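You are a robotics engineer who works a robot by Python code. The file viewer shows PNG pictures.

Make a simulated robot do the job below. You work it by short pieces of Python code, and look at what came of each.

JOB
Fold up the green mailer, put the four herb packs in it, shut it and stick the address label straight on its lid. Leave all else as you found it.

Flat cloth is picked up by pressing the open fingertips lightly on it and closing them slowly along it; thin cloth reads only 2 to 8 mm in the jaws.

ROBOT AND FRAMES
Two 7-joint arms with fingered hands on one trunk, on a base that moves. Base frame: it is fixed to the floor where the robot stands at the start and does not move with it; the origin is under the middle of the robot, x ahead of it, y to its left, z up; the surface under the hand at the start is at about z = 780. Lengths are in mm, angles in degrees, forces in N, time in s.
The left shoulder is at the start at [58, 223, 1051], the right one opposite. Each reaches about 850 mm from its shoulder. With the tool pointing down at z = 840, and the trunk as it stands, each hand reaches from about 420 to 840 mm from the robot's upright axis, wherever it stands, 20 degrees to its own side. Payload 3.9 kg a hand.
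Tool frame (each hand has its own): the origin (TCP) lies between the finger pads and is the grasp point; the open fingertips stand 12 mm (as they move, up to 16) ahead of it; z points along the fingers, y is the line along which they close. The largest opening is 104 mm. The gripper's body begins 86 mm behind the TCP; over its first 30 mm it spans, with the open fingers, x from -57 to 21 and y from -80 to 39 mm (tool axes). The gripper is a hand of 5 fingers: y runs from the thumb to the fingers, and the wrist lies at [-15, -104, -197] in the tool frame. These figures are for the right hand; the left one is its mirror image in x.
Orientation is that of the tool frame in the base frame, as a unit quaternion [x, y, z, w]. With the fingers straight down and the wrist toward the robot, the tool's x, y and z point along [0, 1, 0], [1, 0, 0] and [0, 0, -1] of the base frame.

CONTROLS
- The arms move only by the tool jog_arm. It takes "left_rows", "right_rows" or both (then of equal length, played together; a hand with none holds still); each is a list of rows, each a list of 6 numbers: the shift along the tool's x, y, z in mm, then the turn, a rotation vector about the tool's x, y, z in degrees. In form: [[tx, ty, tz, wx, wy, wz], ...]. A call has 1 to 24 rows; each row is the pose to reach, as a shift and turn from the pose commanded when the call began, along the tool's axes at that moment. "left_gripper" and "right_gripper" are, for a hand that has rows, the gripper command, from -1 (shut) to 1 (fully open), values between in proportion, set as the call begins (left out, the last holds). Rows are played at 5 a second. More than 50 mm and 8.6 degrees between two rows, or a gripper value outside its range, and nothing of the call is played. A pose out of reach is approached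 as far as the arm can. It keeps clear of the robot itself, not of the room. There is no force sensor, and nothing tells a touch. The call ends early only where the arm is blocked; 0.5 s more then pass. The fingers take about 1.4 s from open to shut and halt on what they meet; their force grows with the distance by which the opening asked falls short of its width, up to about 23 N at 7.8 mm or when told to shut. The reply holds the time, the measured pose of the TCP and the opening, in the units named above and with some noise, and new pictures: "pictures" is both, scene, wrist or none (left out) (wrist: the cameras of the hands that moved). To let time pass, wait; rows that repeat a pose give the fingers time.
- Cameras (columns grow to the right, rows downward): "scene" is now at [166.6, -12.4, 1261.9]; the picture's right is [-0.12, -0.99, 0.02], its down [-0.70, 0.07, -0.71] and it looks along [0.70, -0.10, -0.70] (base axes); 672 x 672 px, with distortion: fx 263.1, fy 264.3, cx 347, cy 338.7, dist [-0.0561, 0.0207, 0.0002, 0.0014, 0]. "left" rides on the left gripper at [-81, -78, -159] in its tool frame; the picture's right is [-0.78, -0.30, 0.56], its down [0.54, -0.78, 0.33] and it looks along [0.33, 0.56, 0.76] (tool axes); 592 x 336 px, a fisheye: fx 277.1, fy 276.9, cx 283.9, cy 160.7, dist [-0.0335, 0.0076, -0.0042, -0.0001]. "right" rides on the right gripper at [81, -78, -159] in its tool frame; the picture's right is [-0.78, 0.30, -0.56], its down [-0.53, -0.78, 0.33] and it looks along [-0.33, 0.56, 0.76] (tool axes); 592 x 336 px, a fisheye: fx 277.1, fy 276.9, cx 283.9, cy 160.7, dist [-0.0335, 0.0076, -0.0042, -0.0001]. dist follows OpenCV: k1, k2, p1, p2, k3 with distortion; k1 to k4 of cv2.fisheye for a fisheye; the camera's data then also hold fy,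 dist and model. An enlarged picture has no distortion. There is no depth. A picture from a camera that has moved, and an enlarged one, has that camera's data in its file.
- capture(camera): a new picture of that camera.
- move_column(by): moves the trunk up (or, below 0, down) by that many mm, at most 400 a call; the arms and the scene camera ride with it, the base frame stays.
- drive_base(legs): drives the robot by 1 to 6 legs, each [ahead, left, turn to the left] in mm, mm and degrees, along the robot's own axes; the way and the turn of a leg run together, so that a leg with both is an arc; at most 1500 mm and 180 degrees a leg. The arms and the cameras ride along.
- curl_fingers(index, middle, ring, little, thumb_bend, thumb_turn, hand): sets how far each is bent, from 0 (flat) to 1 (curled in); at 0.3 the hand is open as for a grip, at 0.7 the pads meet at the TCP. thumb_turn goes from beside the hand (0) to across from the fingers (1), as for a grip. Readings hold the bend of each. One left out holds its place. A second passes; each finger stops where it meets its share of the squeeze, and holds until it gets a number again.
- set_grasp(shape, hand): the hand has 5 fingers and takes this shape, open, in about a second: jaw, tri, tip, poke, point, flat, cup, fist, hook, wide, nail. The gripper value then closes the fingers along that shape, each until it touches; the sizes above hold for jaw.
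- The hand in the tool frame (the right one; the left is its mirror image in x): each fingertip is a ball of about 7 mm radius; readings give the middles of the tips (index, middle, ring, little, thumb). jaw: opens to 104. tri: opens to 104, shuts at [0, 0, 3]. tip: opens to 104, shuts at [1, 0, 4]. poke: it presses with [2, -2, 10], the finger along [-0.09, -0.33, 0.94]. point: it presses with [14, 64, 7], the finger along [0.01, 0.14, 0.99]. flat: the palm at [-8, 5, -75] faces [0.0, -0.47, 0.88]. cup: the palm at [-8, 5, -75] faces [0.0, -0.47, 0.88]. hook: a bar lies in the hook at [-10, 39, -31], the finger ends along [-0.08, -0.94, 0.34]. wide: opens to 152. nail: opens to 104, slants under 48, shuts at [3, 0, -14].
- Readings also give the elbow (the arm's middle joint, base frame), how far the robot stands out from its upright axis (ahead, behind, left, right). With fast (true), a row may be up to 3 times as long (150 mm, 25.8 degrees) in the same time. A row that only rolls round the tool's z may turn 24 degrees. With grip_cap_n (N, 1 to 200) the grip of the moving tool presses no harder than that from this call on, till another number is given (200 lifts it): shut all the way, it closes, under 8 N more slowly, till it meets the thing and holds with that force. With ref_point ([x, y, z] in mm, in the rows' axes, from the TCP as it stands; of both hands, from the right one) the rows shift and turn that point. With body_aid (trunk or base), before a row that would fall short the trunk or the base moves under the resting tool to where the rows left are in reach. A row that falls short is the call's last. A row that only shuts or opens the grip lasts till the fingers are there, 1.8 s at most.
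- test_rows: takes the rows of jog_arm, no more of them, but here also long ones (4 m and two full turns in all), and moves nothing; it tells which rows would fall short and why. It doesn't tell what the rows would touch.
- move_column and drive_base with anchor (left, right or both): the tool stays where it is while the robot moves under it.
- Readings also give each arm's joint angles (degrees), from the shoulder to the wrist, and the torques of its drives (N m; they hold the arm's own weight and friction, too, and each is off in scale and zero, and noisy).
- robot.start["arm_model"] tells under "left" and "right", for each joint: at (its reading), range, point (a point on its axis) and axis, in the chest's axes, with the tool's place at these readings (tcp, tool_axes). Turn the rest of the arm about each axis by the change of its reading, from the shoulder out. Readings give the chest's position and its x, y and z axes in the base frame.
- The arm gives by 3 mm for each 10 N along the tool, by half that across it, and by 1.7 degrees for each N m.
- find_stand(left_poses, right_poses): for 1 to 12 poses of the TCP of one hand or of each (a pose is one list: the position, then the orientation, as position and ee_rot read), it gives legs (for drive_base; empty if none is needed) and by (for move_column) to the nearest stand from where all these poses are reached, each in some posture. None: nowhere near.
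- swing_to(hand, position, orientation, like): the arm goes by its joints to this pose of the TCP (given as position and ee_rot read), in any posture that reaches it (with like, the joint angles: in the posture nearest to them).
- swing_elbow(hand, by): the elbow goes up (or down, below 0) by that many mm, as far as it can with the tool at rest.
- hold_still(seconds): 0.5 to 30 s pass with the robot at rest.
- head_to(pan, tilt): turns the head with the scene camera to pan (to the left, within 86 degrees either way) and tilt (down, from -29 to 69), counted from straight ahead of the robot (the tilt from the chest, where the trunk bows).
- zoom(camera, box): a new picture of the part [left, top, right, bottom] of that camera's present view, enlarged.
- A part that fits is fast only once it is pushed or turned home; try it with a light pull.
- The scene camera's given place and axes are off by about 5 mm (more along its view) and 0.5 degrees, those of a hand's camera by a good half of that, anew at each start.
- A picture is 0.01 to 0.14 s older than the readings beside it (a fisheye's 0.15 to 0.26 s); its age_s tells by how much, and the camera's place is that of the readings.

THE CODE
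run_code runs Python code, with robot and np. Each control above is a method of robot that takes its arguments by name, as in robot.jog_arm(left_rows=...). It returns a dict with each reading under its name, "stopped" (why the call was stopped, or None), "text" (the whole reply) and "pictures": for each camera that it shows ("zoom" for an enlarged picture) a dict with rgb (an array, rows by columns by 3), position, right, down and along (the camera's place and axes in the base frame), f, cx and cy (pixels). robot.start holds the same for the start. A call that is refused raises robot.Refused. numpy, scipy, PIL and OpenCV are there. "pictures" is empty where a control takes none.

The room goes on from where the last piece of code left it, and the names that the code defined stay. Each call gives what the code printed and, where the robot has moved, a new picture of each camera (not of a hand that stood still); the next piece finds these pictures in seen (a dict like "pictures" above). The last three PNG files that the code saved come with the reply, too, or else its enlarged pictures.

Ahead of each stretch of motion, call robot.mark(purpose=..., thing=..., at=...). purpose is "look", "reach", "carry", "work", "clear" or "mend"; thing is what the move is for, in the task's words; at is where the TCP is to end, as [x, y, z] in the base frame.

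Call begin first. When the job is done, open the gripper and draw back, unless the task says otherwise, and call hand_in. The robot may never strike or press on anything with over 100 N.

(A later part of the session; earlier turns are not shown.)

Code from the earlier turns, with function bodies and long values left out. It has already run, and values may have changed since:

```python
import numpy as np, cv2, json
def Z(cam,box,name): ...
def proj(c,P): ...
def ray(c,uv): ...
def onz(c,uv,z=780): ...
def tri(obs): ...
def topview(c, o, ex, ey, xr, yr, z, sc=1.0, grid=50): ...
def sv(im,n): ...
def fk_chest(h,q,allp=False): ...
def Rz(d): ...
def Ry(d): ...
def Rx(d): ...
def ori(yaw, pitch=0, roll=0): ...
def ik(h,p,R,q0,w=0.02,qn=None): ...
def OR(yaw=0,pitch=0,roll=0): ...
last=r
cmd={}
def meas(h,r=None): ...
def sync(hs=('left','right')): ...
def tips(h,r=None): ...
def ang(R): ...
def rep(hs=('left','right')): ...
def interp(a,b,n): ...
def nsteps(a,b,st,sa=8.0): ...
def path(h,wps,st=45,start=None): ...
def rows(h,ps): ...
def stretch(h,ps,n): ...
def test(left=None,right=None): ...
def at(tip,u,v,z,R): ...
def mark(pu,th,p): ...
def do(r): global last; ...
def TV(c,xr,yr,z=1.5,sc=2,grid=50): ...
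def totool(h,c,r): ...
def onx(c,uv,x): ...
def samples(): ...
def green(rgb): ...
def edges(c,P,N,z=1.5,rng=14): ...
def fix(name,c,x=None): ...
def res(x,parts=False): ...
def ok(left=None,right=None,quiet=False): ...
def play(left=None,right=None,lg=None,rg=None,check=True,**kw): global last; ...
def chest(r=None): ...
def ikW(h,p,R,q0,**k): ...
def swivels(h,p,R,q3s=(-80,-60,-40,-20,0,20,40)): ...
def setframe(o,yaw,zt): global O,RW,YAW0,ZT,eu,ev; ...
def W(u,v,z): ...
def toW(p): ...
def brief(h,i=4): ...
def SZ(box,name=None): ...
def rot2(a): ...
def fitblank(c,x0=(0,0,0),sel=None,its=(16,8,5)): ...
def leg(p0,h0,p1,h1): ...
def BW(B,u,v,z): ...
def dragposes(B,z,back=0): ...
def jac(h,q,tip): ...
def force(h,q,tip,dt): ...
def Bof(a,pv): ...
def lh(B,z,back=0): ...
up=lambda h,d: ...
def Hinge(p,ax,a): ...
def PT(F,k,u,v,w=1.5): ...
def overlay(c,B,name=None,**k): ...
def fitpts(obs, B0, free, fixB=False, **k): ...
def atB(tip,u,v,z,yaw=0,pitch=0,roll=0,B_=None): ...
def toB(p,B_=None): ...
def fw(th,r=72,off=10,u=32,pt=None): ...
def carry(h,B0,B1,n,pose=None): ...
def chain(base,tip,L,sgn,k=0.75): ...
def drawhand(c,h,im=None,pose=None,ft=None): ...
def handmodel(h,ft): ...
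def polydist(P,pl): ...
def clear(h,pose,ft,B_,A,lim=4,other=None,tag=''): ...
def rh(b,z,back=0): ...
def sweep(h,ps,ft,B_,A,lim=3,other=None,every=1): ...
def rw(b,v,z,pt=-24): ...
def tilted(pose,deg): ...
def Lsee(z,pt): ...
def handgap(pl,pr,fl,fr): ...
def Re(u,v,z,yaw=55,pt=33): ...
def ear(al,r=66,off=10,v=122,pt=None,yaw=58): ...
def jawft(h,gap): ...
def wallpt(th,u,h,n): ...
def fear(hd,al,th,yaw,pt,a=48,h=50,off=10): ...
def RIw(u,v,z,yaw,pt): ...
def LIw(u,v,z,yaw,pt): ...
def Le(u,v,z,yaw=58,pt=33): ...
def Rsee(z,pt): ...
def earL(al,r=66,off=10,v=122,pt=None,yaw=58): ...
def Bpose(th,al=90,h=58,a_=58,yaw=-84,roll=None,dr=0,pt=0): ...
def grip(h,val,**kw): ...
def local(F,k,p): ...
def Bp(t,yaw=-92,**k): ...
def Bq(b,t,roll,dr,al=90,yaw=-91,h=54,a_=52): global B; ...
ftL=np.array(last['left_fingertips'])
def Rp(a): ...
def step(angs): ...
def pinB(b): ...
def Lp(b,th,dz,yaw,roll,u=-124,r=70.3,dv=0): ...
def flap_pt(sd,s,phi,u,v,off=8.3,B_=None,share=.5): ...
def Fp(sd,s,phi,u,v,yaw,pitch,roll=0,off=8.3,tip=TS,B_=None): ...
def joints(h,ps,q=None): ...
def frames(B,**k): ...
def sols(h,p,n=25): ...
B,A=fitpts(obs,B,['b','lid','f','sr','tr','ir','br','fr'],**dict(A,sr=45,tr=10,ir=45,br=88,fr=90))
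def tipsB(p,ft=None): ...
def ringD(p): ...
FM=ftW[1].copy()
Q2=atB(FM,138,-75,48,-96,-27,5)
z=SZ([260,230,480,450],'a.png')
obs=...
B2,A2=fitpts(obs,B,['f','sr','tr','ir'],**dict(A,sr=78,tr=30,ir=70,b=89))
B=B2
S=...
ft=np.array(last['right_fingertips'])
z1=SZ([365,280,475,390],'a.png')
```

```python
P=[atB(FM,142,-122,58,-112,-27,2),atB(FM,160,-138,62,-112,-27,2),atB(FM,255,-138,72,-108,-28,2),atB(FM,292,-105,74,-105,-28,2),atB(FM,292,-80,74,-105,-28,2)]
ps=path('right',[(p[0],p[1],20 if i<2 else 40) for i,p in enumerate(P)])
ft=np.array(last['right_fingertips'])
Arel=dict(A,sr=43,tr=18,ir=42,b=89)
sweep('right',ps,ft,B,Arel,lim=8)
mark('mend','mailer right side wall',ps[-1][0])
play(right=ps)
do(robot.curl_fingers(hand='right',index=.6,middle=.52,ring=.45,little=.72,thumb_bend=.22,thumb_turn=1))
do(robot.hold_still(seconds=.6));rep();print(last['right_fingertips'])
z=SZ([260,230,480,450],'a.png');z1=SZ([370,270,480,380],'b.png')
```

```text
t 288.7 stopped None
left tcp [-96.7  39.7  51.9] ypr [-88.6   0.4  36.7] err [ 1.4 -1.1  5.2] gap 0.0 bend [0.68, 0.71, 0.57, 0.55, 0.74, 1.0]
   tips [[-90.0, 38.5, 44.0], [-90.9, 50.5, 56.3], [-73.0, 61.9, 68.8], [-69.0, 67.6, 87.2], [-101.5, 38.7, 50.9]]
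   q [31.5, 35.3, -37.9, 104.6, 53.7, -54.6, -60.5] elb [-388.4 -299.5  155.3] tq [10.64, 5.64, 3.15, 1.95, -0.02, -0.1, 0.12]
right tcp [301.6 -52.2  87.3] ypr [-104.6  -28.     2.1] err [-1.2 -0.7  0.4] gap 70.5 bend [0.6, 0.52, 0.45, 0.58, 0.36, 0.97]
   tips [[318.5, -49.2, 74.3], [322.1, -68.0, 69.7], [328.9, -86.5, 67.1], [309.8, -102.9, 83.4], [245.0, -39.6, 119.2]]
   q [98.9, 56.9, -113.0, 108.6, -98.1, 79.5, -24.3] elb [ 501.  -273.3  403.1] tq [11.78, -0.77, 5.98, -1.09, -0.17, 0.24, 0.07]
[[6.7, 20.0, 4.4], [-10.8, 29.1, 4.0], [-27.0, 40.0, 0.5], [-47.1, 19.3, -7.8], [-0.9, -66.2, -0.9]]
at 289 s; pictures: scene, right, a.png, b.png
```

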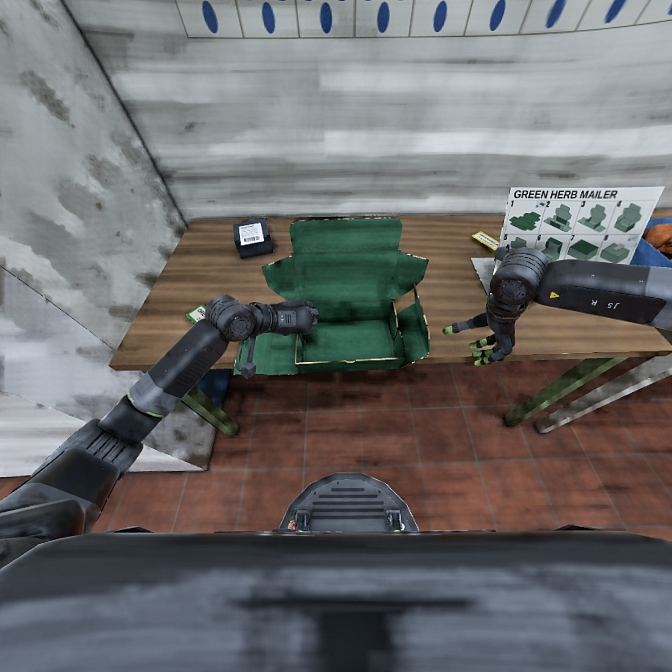

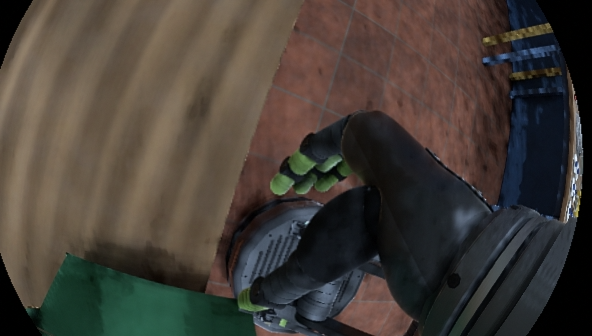

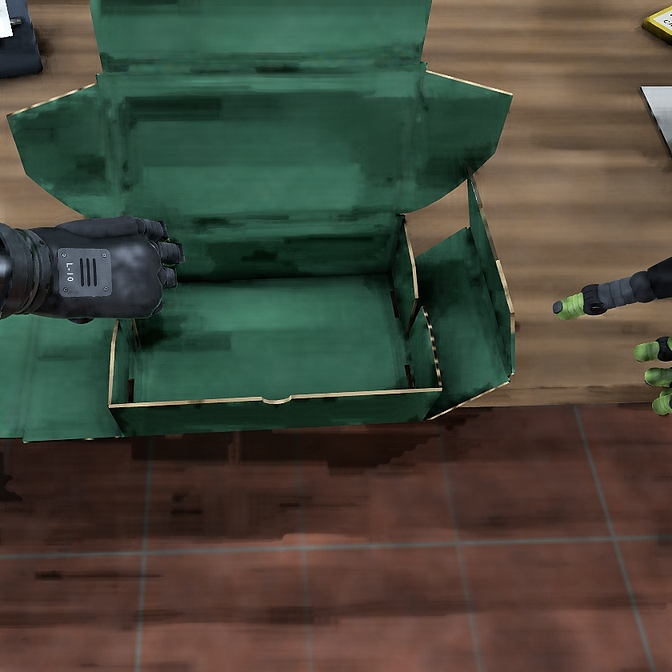

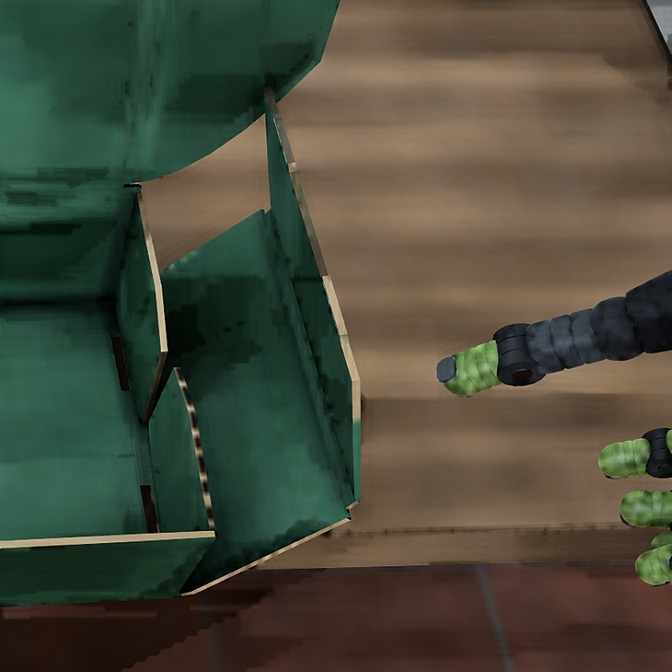

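```python
do(robot.curl_fingers(hand='right',index=.6,middle=.52,ring=.45,little=.76,thumb_bend=.22,thumb_turn=1));print(last['right_bend'],last['right_fingertips'])
obs=[(z,'f',-126,-162.5,(111,405)),(z,'f',126,-162.5,(440,389)),(z,'dl',-188,289,(7,115)),(z,'dr',188,289,(513,95)),(z,'sl',-210,-83,(23,441)),(z,'lid',116,323,(425,63)),(z,'lid',-116,323,(96,72)),
(z1,'f',126,-162.5,(212,533)),(z1,'sr',210,-83,(347,516)),(z1,'ir',217,-79,(355,502)),(z1,'ir',295.5,-76,(353,381)),(z1,'ir',295.5,76,(266,88)),(z1,'sr',210,83,(262,209)),(z1,'b',126,162,(136,188)),(z1,'br',203,144,(161,352)),(z1,'fr',203,-144,(176,368))]
B,A=fitpts(obs,B,['b','lid','f','sr','tr','ir','br','fr'],**dict(A,sr=45,tr=10,ir=45,br=88,fr=90))
```

```text
[0.6, 0.52, 0.45, 0.59, 0.36, 0.97] [[6.7, 20.0, 4.4], [-10.8, 29.1, 4.0], [-27.0, 40.0, 0.5], [-45.9, 18.2, -7.5], [-0.9, -66.2, -0.9]]
B [22.6 16.2  1.4] {'f': 75.3, 'fl': 91.5, 'fr': 89.5, 'br': 88.6, 'bl': 86.3, 'b': 92.5, 'lid': -2.1, 'sr': 43.3, 'tr': 19.2, 'ir': 41.7, 'tv': 0, 'sl': 0} res [4.8 1.1 0.5 3.5 1.9 2.7 1.2 1.2 0.4 0.9 1.  0.2 0.4 3.2 0.7 0.4]
at 290 s; pictures: scene
```

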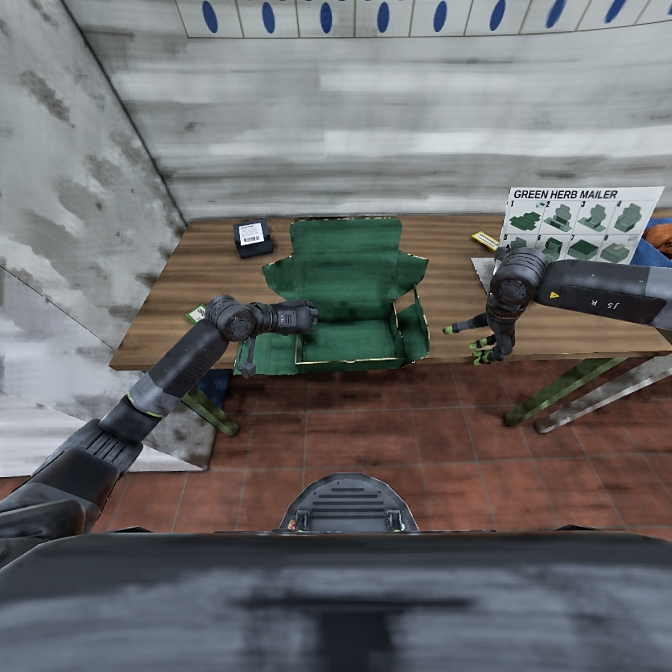

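```python
do(robot.curl_fingers(hand='right',index=.6,middle=.46,ring=.38,little=.64,thumb_bend=.22,thumb_turn=1));print(last['right_bend'],last['right_fingertips'])
ftW=np.array(last['right_fingertips']);FI=ftW[0].copy();TT=ftW[4].copy()
Q1=atB(FI,144,-72,55,-124,-29,3);Q15=atB(FI,144,-60,55,-122,-29,3);Q2=atB(FI,143,-48,54,-119,-29,3);Q25=atB(FI,137,-44,54,-114,-28,3)
for q in (Q1,Q15,Q2,Q25): print(tipsB(q))
for q,f,s_,tr,ir in ((Q1,75,83,28,62),(Q15,83,83,28,62),(Q2,90,83,30,62),(Q25,90,90,30,60)): clear('right',q,ftW,B,dict(A,sr=s_,f=f,tr=tr,ir=ir),lim=6)
```

```text
[0.6, 0.46, 0.38, 0.52, 0.36, 0.97] [[6.7, 20.0, 4.4], [-11.0, 38.3, 4.6], [-27.5, 48.7, -0.5], [-45.9, 26.6, -8.7], [-0.9, -66.2, -0.9]]
[[144.0, -72.0, 55.0], [148.0, -95.0, 45.0], [148.0, -115.0, 44.0], [124.0, -123.0, 60.0], [78.0, -40.0, 101.0]]
[[144.0, -60.0, 55.0], [148.0, -83.0, 45.0], [149.0, -103.0, 44.0], [126.0, -111.0, 60.0], [77.0, -30.0, 101.0]]
[[143.0, -48.0, 54.0], [149.0, -71.0, 44.0], [151.0, -91.0, 43.0], [128.0, -100.0, 59.0], [74.0, -21.0, 100.0]]
[[137.0, -44.0, 54.0], [145.0, -66.0, 44.0], [149.0, -86.0, 43.0], [126.0, -97.0, 60.0], [66.0, -23.0, 99.0]]
 thumbT-ir:-4 indexT-sr:-0 thumbD-ir:2 indexD-sr:5
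 thumbT-ir:-5 indexT-sr:-0 thumbD-ir:2 indexD-sr:5 middleT-sr:5
 thumbT-ir:-4 indexT-sr:-1 thumbD-ir:3 indexD-sr:4 middleT-sr:6
 indexT-sr:-0 thumbT-ir:0 indexT-fr:2 indexD-sr:5
at 291 s; pictures: scene
```

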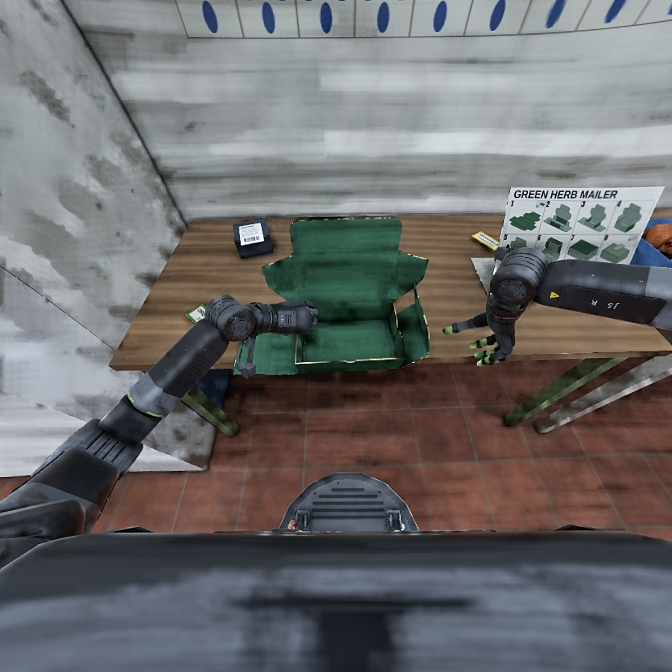

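```python
Q1=atB(FI,143,-61,59,-128,-29,3);print(tipsB(Q1))
Ts=[(203,-26,118),(176,-26,122),(150,-26,127),(128,-25,127),(107,-24,124),(90,-23,116)]
P=[atB(TT,*t,-128,-29,3) for t in Ts]+[Q1]
As=[dict(A,sr=s_,tr=ph*.3,ir=ph*.7) for s_,ph in ((43,60),(48,60),(60,62),(69,63),(78,65),(85,70),(85,86))]
pre=path('right',[P[0]],st=30);Rr=pre+P[1:]
sweep('right',pre,ftW,B,As[0],lim=6);sweep('right',P[1:],ftW,B,As[1:],lim=5)
Lc=(cmd['left'][0]+W(0,-1,-3)-W(0,0,0),cmd['left'][1]);Lr=[Lc]*len(Rr)
print(ok(Lr,Rr))
mark('work','mailer right side wall',Q1[0])
play(Lr,Rr)
brief('left');brief('right');print(pinB(B),toB(tips('right')).round(1).tolist(),last['right_bend'])
z1=SZ([365,285,465,385],'a.png');overlay(z1,B,'b.png',**As[-1])
```

```text
[[143.0, -61.0, 59.0], [145.0, -84.0, 49.0], [144.0, -104.0, 48.0], [120.0, -110.0, 64.0], [79.0, -24.0, 105.0]]
0 [247. -38.  89.] thumbT-ir:-3 thumbD-ir:3
1 [221. -38.  94.] thumbT-ir:-2
2 [199. -38.  94.] thumbT-ir:-4 thumbD-ir:4
3 [178. -37.  91.] thumbT-ir:-4 thumbD-ir:4
4 [161. -37.  83.] thumbT-ir:-4 littleT-f:1 littleT-fr:1 thumbD-ir:3 littleD-f:4 littleD-fr:5
5 [150. -38.  72.] thumbT-ir:-2 indexT-sr:0 littleT-f:3 middleT-sr:3 littleD-f:4 thumbD-ir:4
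True
left err [2.1 1.4 8.6] tip [-100.9   41.2   51.5] ypr [-88.4   0.5  36.9] [7.99, 5.75, 1.58, 0.91, 0.17, -0.63, 0.17] [-0.3, -4.9, 0.7]
right err [-0.2 -0.  -1.1] tip [109.9  -8.8  96.1] ypr [-126.9  -29.2    3. ] [12.45, -1.06, 5.88, 0.3, 0.36, -0.28, -0.18] [0.6, -55.7, 2.5]
[-118.    29.7   49.9] [[143.2, -62.9, 57.3], [144.6, -84.4, 47.9], [143.5, -104.5, 46.4], [124.1, -114.5, 60.8], [86.6, -27.1, 96.1]] [0.59, 0.46, 0.38, 0.49, 0.35, 0.98]
at 293 s; pictures: scene, right, a.png, b.png
```

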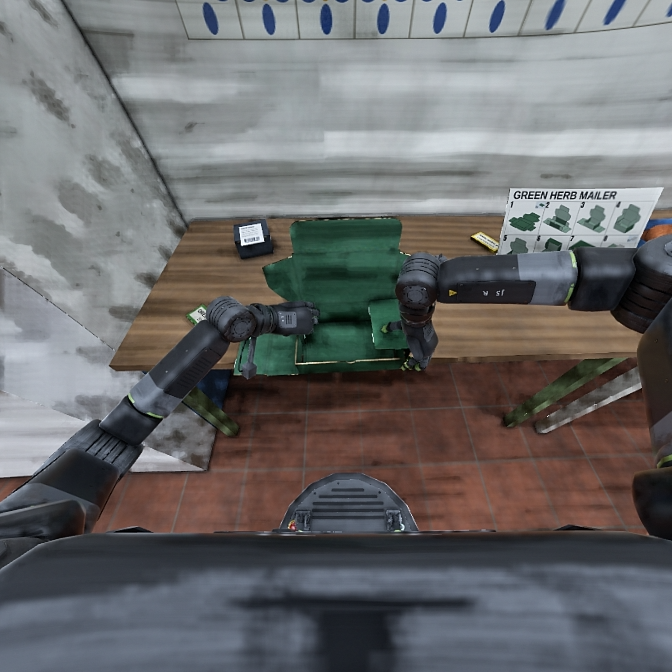

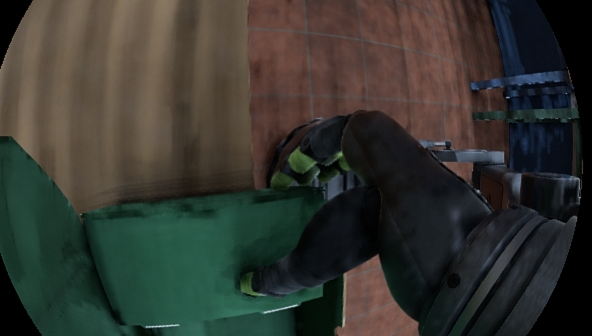

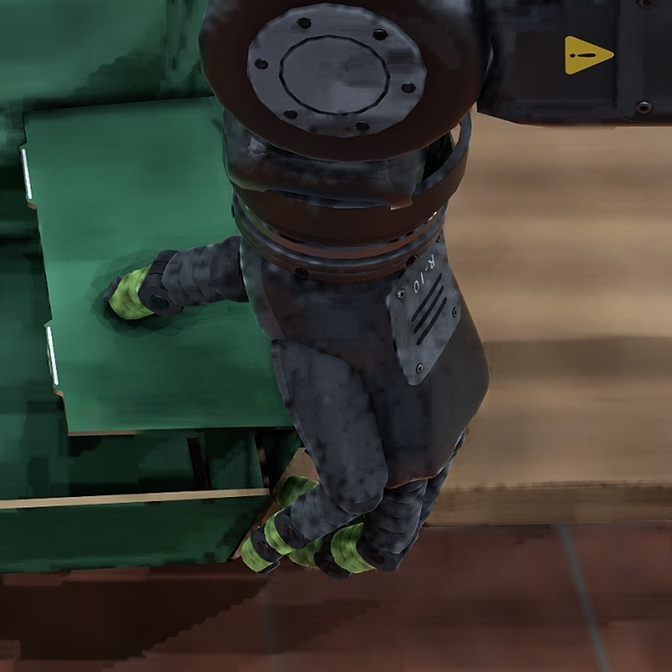

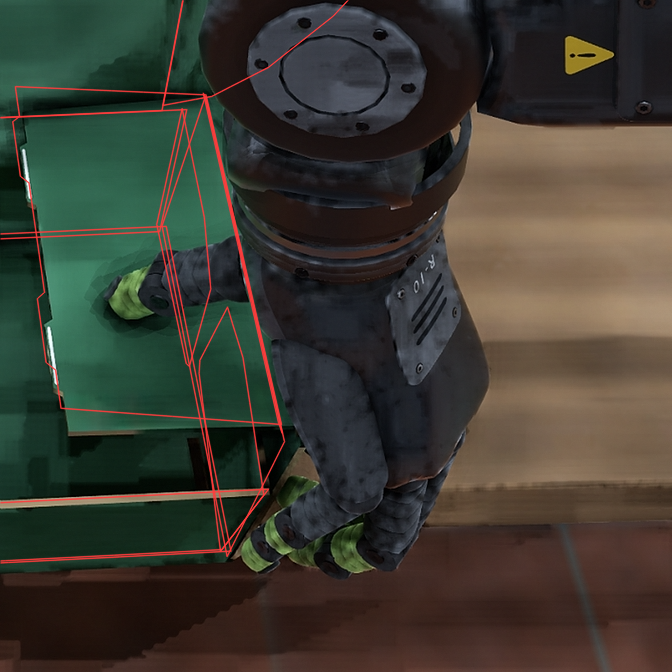

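```python
S=[atB(FI,138,-61,64,-129,-29,3),atB(FI,137.5,-53,65,-129,-29,3),atB(FI,137.5,-45,65,-128.5,-29,3),atB(FI,137.5,-37,65,-128,-29,3)]
mark('work','mailer front wall',S[-1][0])
play(right=S)
brief('left');brief('right');print(pinB(B),toB(tips('right')).round(1).tolist(),last['right_bend'])
z1=SZ([365,285,465,385],'a.png');z=SZ([260,230,480,450]);overlay(z,B,'b.png',**dict(A,sr=90,tr=30,ir=55,f=90))
```

```text
left err [0.8 2.7 7.4] tip [-101.7   42.2   49.4] ypr [-88.3   0.4  37.1] [6.6, 3.77, 0.63, 1.75, 0.5, -0.91, 0.28] [-1.2, -4.3, 1.2]
right err [-0.4  0.9 -2.6] tip [100.   21.7 106.4] ypr [-126.6  -28.7    2.8] [15.72, -1.58, 7.97, -0.95, -0.05, -0.49, -0.01] [3.5, -63.9, 0.1]
[-119.3   31.1   48.7] [[137.5, -38.0, 61.9], [139.5, -59.0, 53.3], [138.0, -79.7, 51.3], [117.8, -92.9, 65.5], [77.5, 3.6, 106.4]] [0.59, 0.46, 0.38, 0.47, 0.38, 0.96]
at 295 s; pictures: scene, right, a.png, b.png
```

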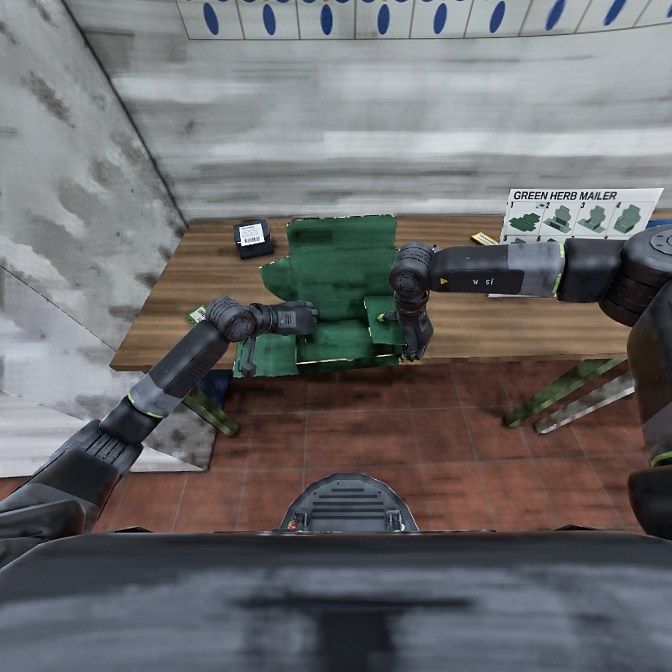

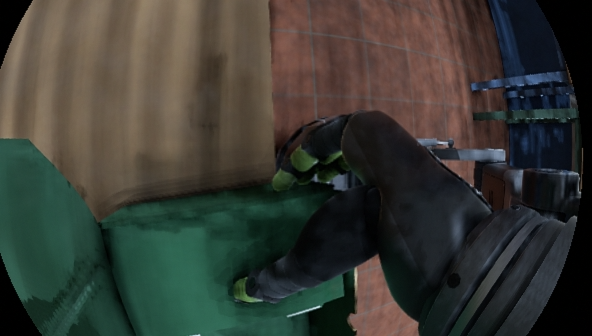

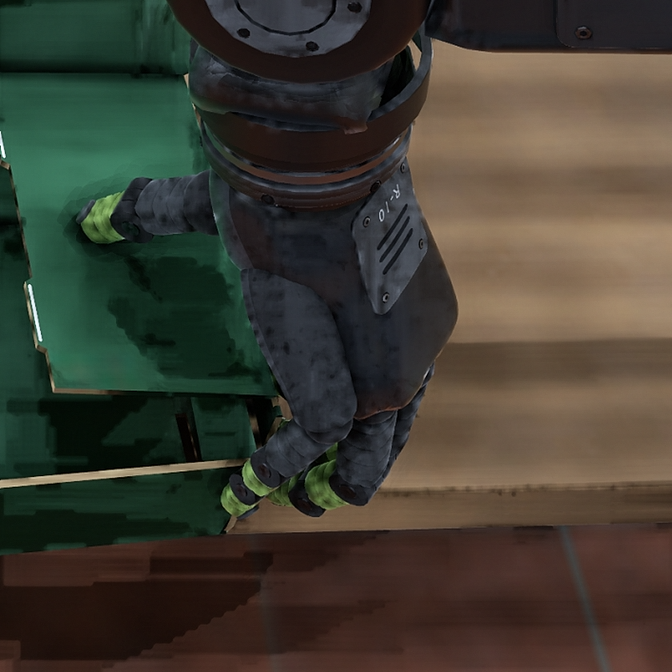

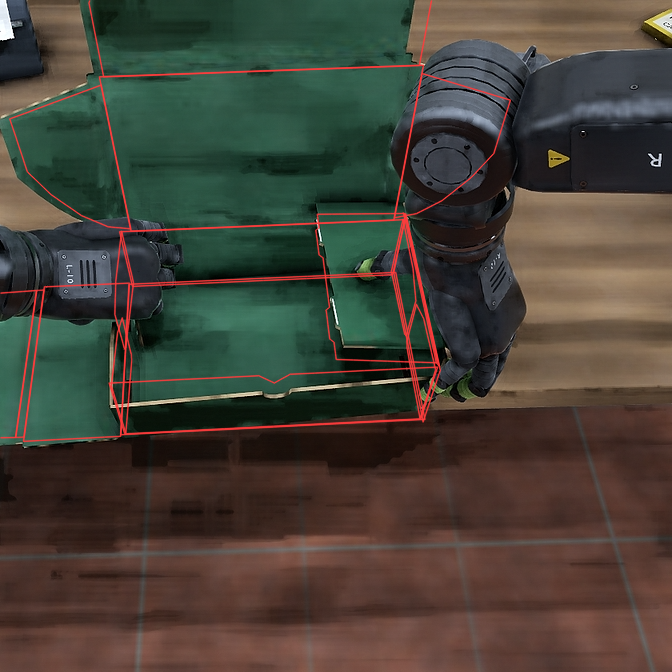

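```python
sv(z['rgb'],'a.png')
obs=[(z1,'f',126,-162.5,(246,461)),(z1,'ir',295.5,-76,(55,389)),(z1,'ir',217,79,(186,74)),(z1,'sr',210,-83,(283,418)),(z1,'base',129,-81.5,(225,532)),
(z,'f',-126,-162.5,(112,405)),(z,'ir',295.5,76,(316,203)),(z,'sl',-210,-83,(24,446)),(z,'lid',-116,323,(88,76)),(z,'lid',116,323,(417,55)),(z,'dl',-188,289,(1,120))]
B2,A2=fitpts(obs,B,['f','sr','tr','ir','tv','b','lid'],**dict(A,sr=88,tr=30,ir=55,tv=1));overlay(z1,B2,'b.png',**A2);overlay(z,B2,'c.png',**A2)
print(toB(tips('right'),B2).round(1).tolist(),last['right_fingertips'])
```

```text
B [18.9 21.1  3.4] {'f': 76.5, 'fl': 91.5, 'fr': 89.5, 'br': 88.6, 'bl': 86.3, 'b': 90.3, 'lid': 1.2, 'sr': 84.0, 'tr': 42.3, 'ir': 43.4, 'tv': 0.4, 'sl': 0} res [16.5  1.2  5.   1.5  2.7  5.1  2.7  2.6  0.3  6.3  1.6]
[[139.5, -47.8, 61.9], [140.8, -68.9, 53.3], [138.6, -89.5, 51.3], [117.9, -102.1, 65.5], [81.0, -4.2, 106.4]] [[5.5, 21.5, 4.2], [-10.2, 38.0, 4.1], [-27.5, 48.7, -0.5], [-49.7, 34.5, -10.1], [3.5, -63.9, 0.1]]
at 295 s; pictures: a.png, b.png, c.png
```

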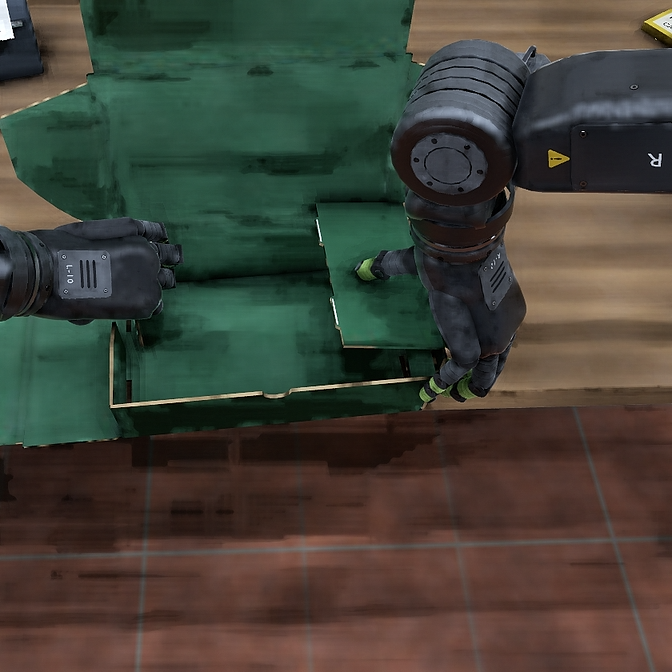

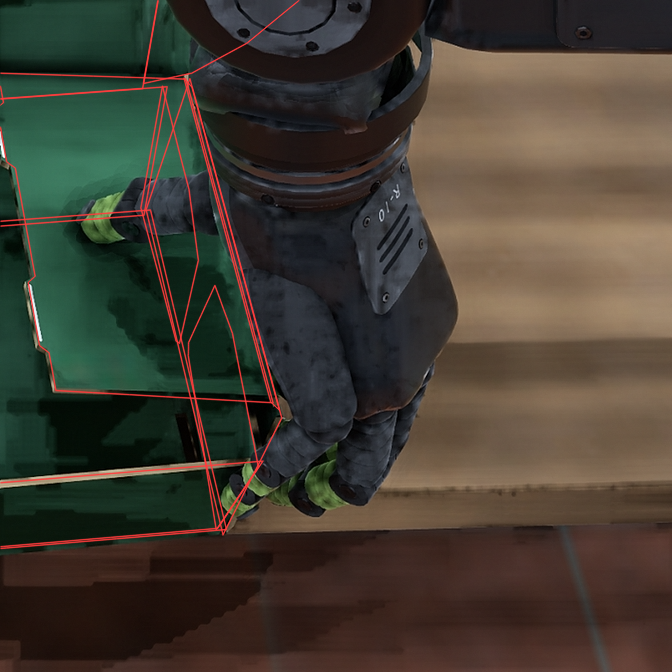

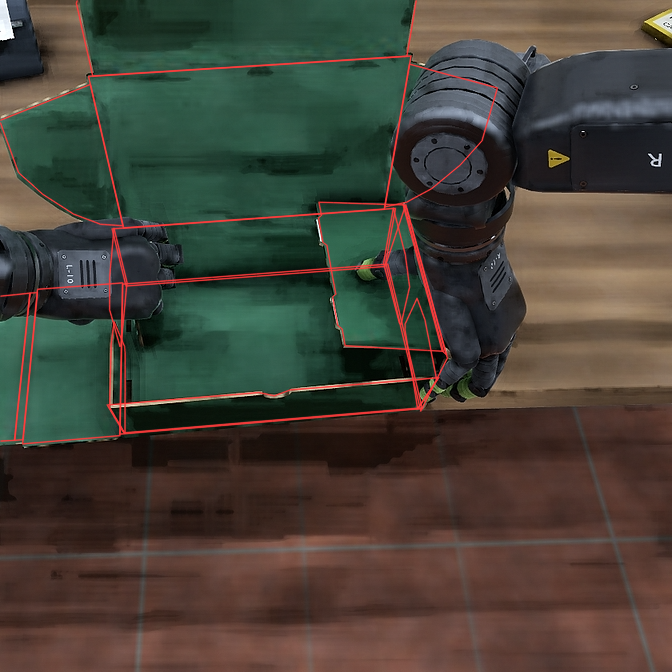

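```python
B,A=B2,dict(A2,tv=0)
S=[atB(FI,147,-50,58,-131,-29,3),atB(FI,148,-59,57,-133,-29,3),atB(FI,148,-68,57,-135,-29,3),atB(FI,147,-75,57,-136,-29,3)]
for q in S: print(tipsB(q))
mark('work','mailer front wall',S[-1][0])
play(right=S)
brief('left');brief('right');print(pinB(B),toB(tips('right')).round(1).tolist(),last['right_bend'])
z1=SZ([365,285,465,385],'a.png');z=SZ([260,230,480,450],'c.png');overlay(z1,B,'b.png',**A)
```

```text
[[147.0, -50.0, 58.0], [148.0, -73.0, 48.0], [146.0, -93.0, 47.0], [121.0, -98.0, 63.0], [85.0, -10.0, 104.0]]
[[148.0, -59.0, 57.0], [148.0, -82.0, 47.0], [145.0, -102.0, 46.0], [121.0, -106.0, 62.0], [88.0, -17.0, 103.0]]
[[148.0, -68.0, 57.0], [147.0, -91.0, 47.0], [144.0, -111.0, 46.0], [119.0, -114.0, 62.0], [89.0, -24.0, 103.0]]
[[147.0, -75.0, 57.0], [146.0, -98.0, 47.0], [142.0, -118.0, 46.0], [117.0, -121.0, 62.0], [89.0, -30.0, 103.0]]
left err [0.6 2.7 7.4] tip [-101.9   42.1   49.4] ypr [-88.2   0.4  37.1] [6.7, 4.48, 0.82, 1.47, 0.45, -0.85, 0.31] [-1.2, -4.3, 1.2]
right err [-1.3  1.4  0.3] tip [109.3  -4.3 100.5] ypr [-132.7  -29.4    2.9] [12.85, 0.24, 5.15, -0.17, 0.25, 0.37, 0.0] [-2.5, -62.8, 0.8]
[-115.    29.9   48.7] [[145.4, -74.0, 57.4], [145.2, -96.4, 48.2], [140.5, -116.6, 45.6], [117.2, -123.6, 59.7], [88.7, -30.7, 100.5]] [0.59, 0.46, 0.38, 0.49, 0.36, 0.99]
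at 296 s; pictures: scene, right, a.png, c.png, b.png
```

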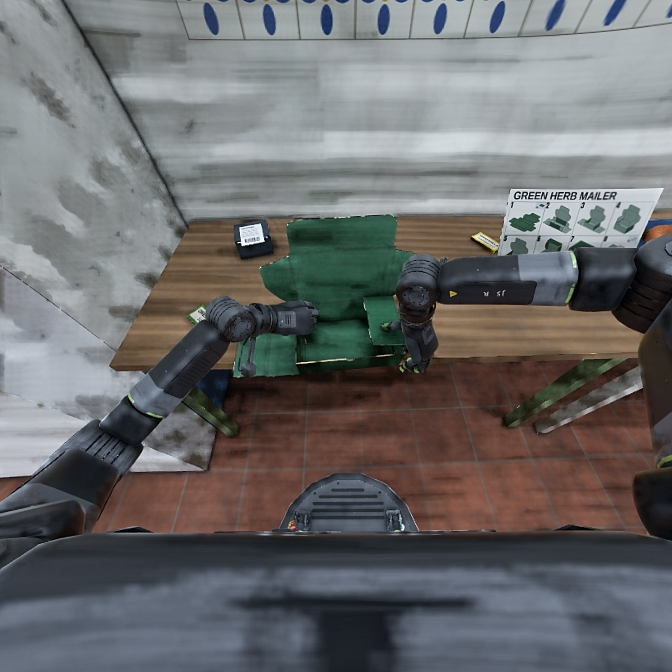

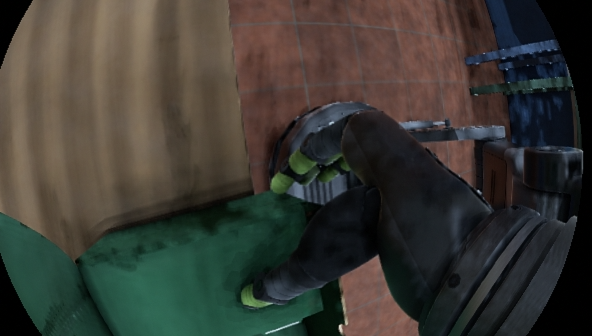

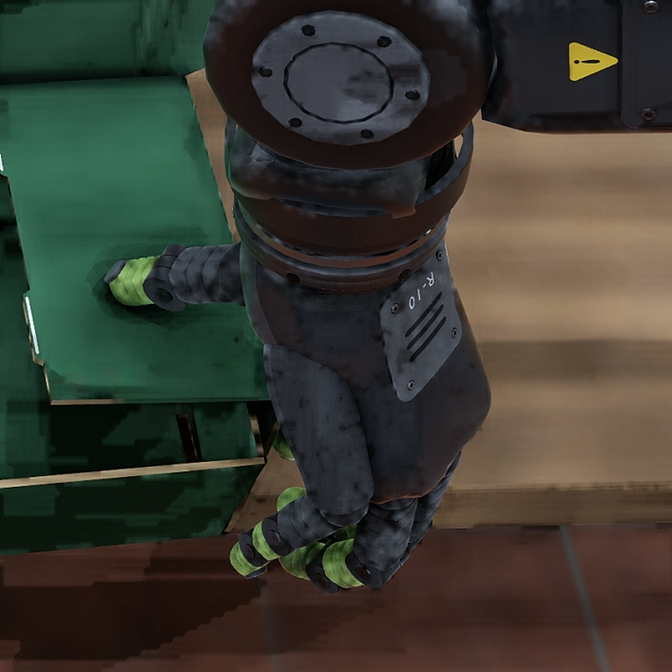

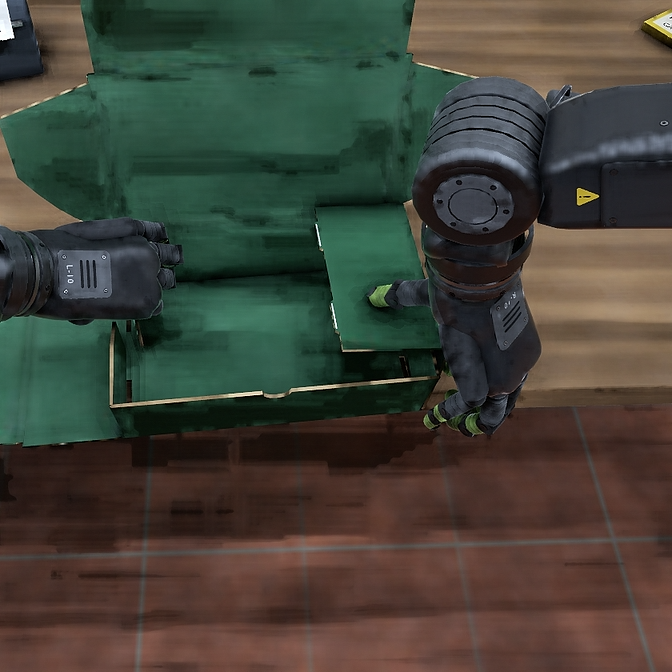

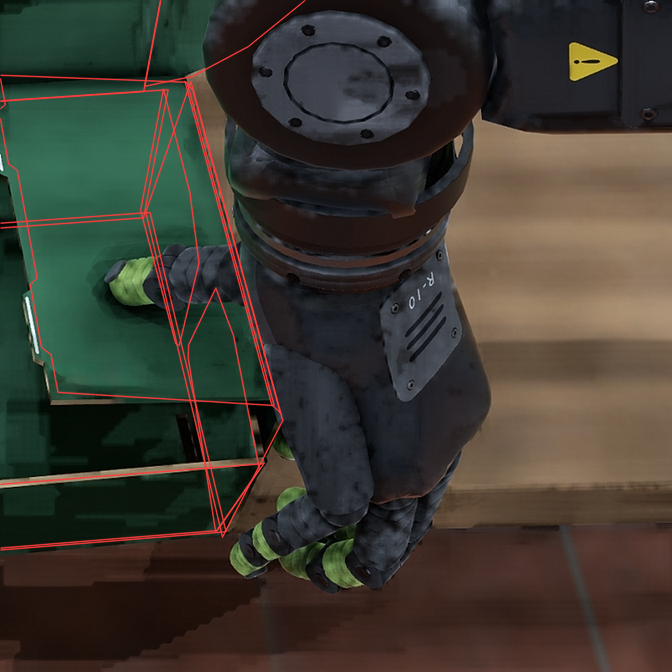

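```python
play(right=[atB(FI,143,-75,58,-136,-29,3),atB(FI,139,-75,58,-136,-29,3)])
print(toB(tips('right')).round(1).tolist(),last['right_bend'])
do(robot.curl_fingers(hand='right',ring=.72));do(robot.hold_still(seconds=.5))
brief('left');brief('right');print(pinB(B),toB(tips('right')).round(1).tolist(),last['right_bend'])
z1=SZ([365,285,465,385],'a.png');z=SZ([260,230,480,450],'c.png');overlay(z1,B,'b.png',**dict(A,f=90,sr=90))
```

```text
[[140.8, -75.8, 57.2], [139.6, -96.9, 48.8], [134.8, -117.1, 46.2], [111.5, -124.0, 60.2], [85.4, -35.6, 97.2]] [0.59, 0.46, 0.38, 0.49, 0.36, 1.0]
left err [1.  2.7 7.4] tip [-101.4   42.2   49.4] ypr [-88.2   0.6  37. ] [6.93, 4.09, 0.55, 1.89, 0.57, -0.82, 0.26] [-1.2, -4.3, 1.2]
right err [ 1.8  0.4 -0.1] tip [107.2 -10.7  95.9] ypr [-132.7  -28.9    3.1] [14.01, -1.92, 7.07, 0.26, 0.33, -0.9, -0.11] [-4.3, -55.6, 2.1]
[-114.6   30.    48.7] [[140.2, -75.9, 57.2], [140.3, -97.6, 49.0], [115.6, -100.0, 61.0], [114.1, -125.5, 61.7], [86.3, -36.9, 95.9]] [0.6, 0.46, 0.62, 0.49, 0.35, 1.0]
at 299 s; pictures: scene, right, a.png, c.png, b.png
```

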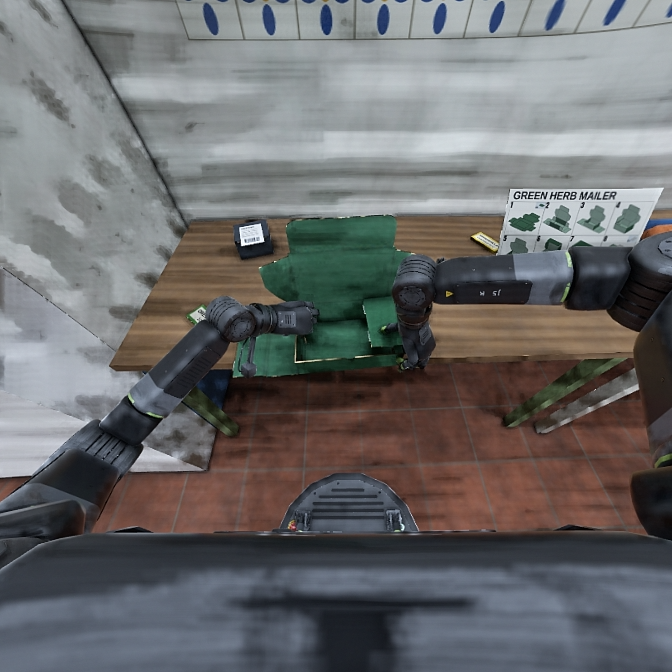

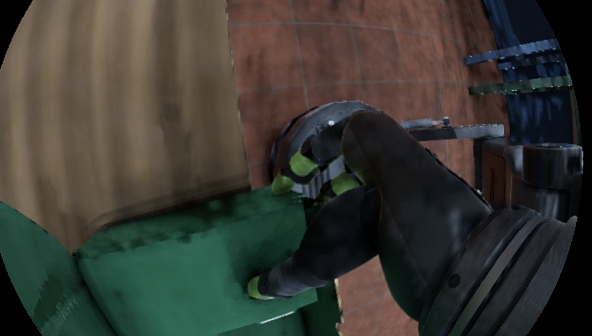

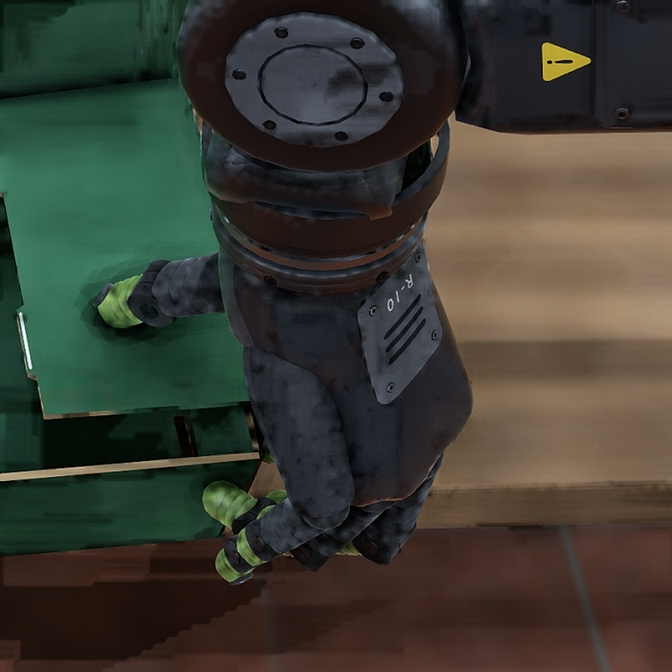

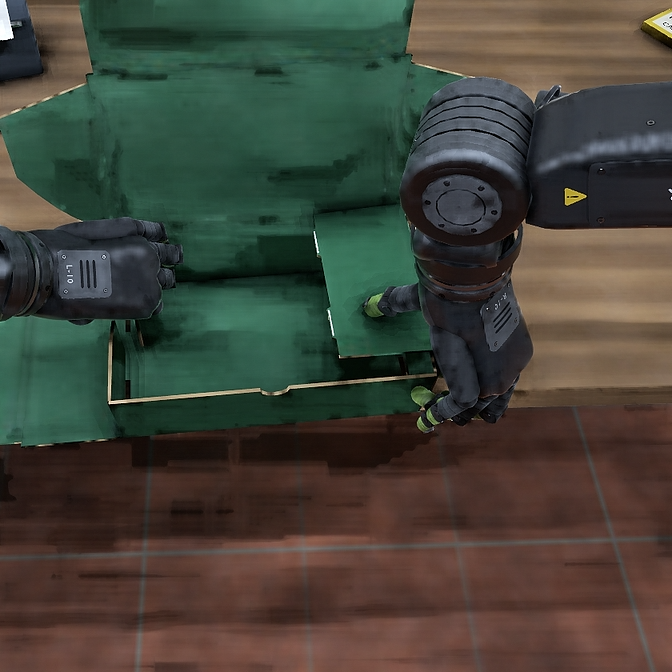

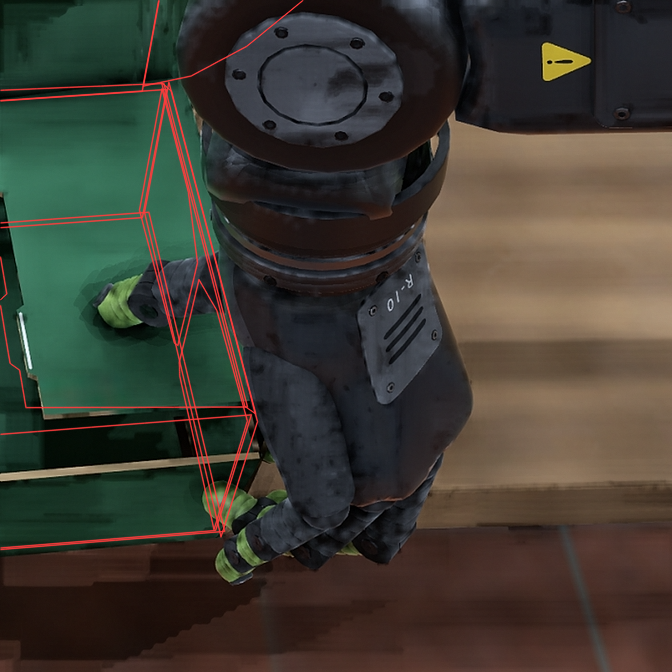

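```python
T0=toB(toW(cmd['right'][0]+cmd['right'][1]@TT))[0];print(T0)
ft=np.array(last['right_fingertips'])
S=[atB(TT,T0[0]-d,T0[1],T0[2],y,-29,3) for d,y in ((2,-131.5),(4,-127),(6,-123),(8,-119))]
for q in S: print(tipsB(q,ft))
play(right=S)
brief('left');brief('right');print(pinB(B),toB(tips('right')).round(1).tolist(),last['right_bend'])
z1=SZ([365,285,465,385],'a.png');z=SZ([260,230,480,450],'c.png');overlay(z1,B,'b.png',**dict(A,f=90,sr=90))
```

```text
[ 81.2 -29.6 104. ]
[[140.0, -72.0, 57.0], [142.0, -93.0, 49.0], [117.0, -98.0, 61.0], [118.0, -123.0, 62.0], [83.0, -37.0, 96.0]]
[[141.0, -67.0, 57.0], [144.0, -88.0, 49.0], [121.0, -94.0, 61.0], [123.0, -120.0, 62.0], [82.0, -37.0, 96.0]]
[[141.0, -62.0, 57.0], [146.0, -83.0, 49.0], [123.0, -91.0, 61.0], [127.0, -116.0, 62.0], [80.0, -36.0, 96.0]]
[[142.0, -57.0, 57.0], [148.0, -78.0, 49.0], [125.0, -88.0, 61.0], [131.0, -112.0, 62.0], [79.0, -36.0, 96.0]]
left err [0.4 2.6 7.3] tip [-102.    42.    49.3] ypr [-88.2   0.5  37.1] [6.87, 4.46, 0.79, 1.65, 0.51, -0.86, 0.28] [-1.2, -4.3, 1.2]
right err [-3.1  0.4 -0.9] tip [ 87.9  -8.9 104.9] ypr [-115.8  -28.9    2.7] [15.68, 0.21, 6.36, -1.1, -0.5, 0.25, 0.16] [-7.0, -67.4, -2.8]
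[-115.2   29.9   48.6] [[139.4, -55.6, 57.7], [144.8, -77.8, 48.3], [120.0, -86.8, 61.1], [128.7, -112.8, 60.6], [67.1, -34.1, 104.9]] [0.59, 0.46, 0.63, 0.48, 0.27, 1.0]
at 300 s; pictures: scene, right, a.png, c.png, b.png
```

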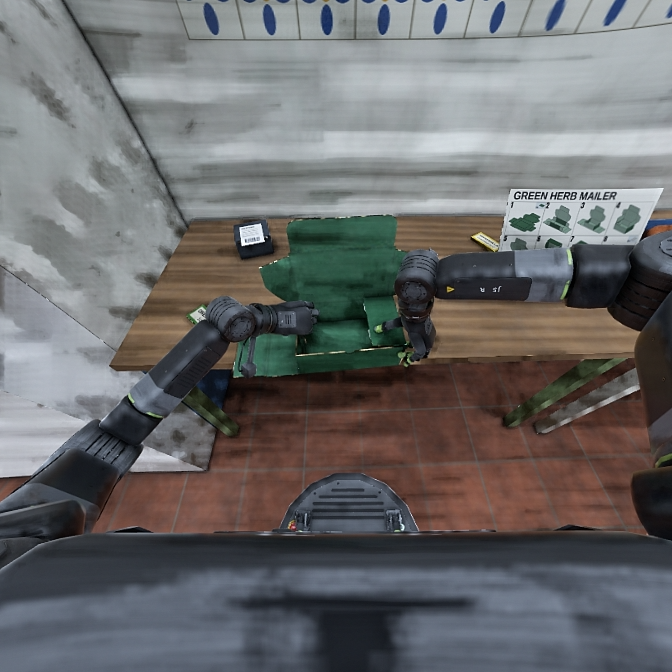

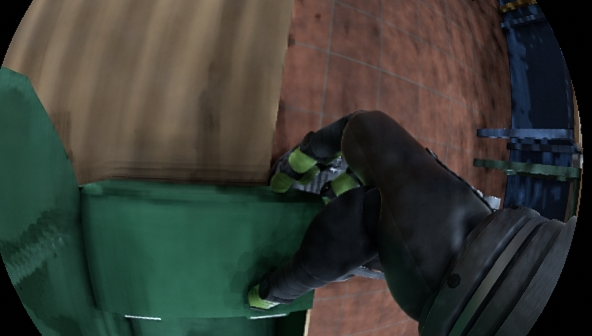

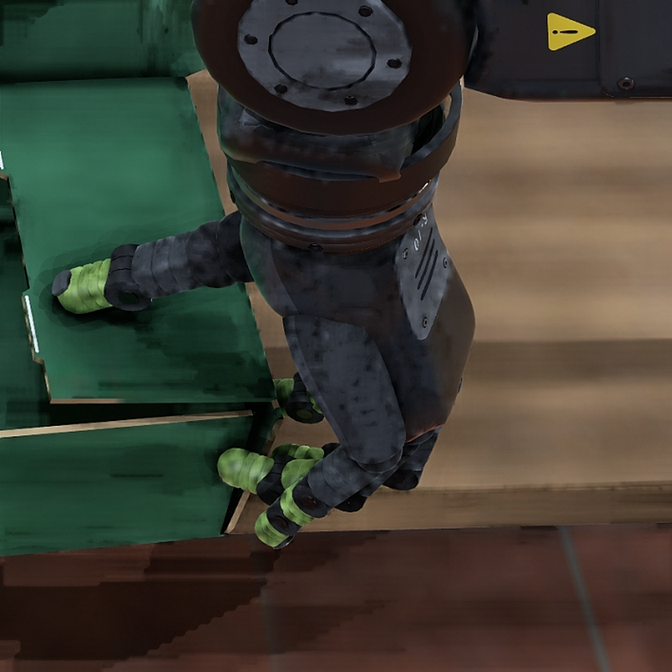

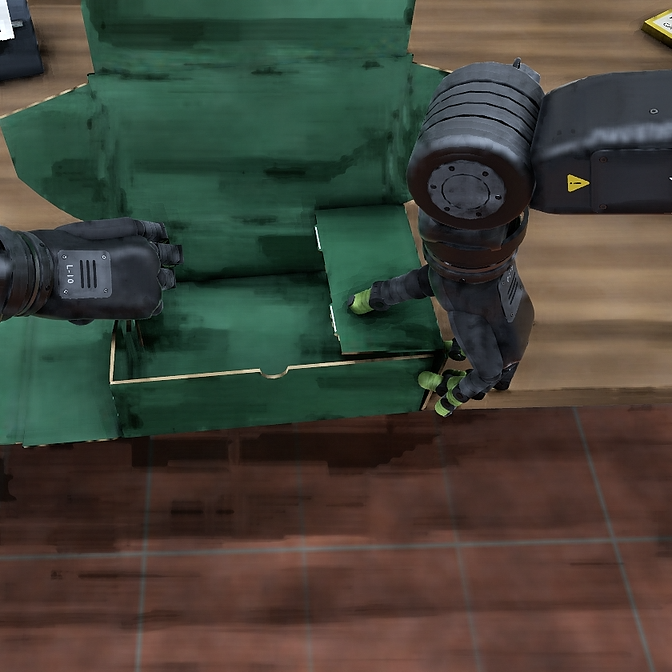

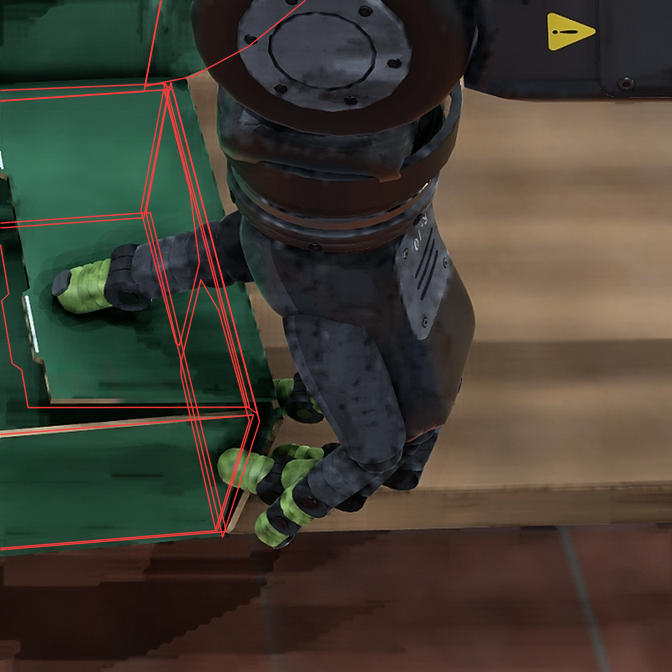

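```python
print(toB(toW(cmd['right'][0]+cmd['right'][1]@FI))[0])
S=[atB(FI,u,-57,z_,-119,p,3) for u,z_,p in ((138,57,-27),(136,56,-21),(136,55,-14),(136,53,-7),(136,52,0))]
ft=np.array(last['right_fingertips'])
for q in S: print(tipsB(q,ft))
print(handgap(None,S,ftL,ft))
mark('work','mailer right inner wall',S[-1][0])
play(right=S)
brief('left');brief('right');print(pinB(B),toB(tips('right')).round(1).tolist(),last['right_bend'])
z1=SZ([365,285,465,385],'a.png');zl=fix('left',Z('left',[150,0,330,180],'c.png'));overlay(z1,B,'b.png',**dict(A,f=90,sr=90,tr=60,ir=60))
```

```text
[141.8 -56.1  58. ]
[[139.0, -57.0, 58.0], [144.0, -79.0, 49.0], [119.0, -88.0, 61.0], [128.0, -114.0, 61.0], [65.0, -35.0, 102.0]]
[[137.0, -57.0, 57.0], [143.0, -80.0, 49.0], [117.0, -88.0, 60.0], [125.0, -114.0, 62.0], [59.0, -32.0, 93.0]]
[[137.0, -57.0, 56.0], [143.0, -80.0, 51.0], [116.0, -87.0, 58.0], [124.0, -113.0, 63.0], [56.0, -30.0, 82.0]]
[[136.0, -57.0, 54.0], [144.0, -80.0, 51.0], [116.0, -87.0, 56.0], [123.0, -113.0, 63.0], [54.0, -28.0, 70.0]]
[[136.0, -57.0, 53.0], [144.0, -80.0, 52.0], [115.0, -87.0, 55.0], [121.0, -112.0, 64.0], [53.0, -27.0, 58.0]]
(96, 'palm', 'wrist')
left err [0.6 2.7 7.4] tip [-101.8   42.1   49.4] ypr [-88.2   0.5  37.1] [6.78, 4.63, 0.71, 1.55, 0.59, -0.81, 0.24] [-1.2, -4.3, 1.2]
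right err [-1.2  1.3  2.2] tip [77.6 -4.4 57.8] ypr [-115.6    0.     3. ] [14.28, -1.75, 6.01, -1.14, 0.48, -0.16, 0.0] [-7.5, -61.0, 0.0]
[-115.    29.9   48.7] [[137.5, -57.8, 53.5], [142.5, -79.0, 54.1], [115.6, -86.2, 56.8], [120.9, -111.3, 65.9], [57.1, -29.0, 57.8]] [0.57, 0.46, 0.62, 0.48, 0.35, 1.0]
at 302 s; pictures: scene, right, a.png, c.png, b.png
```

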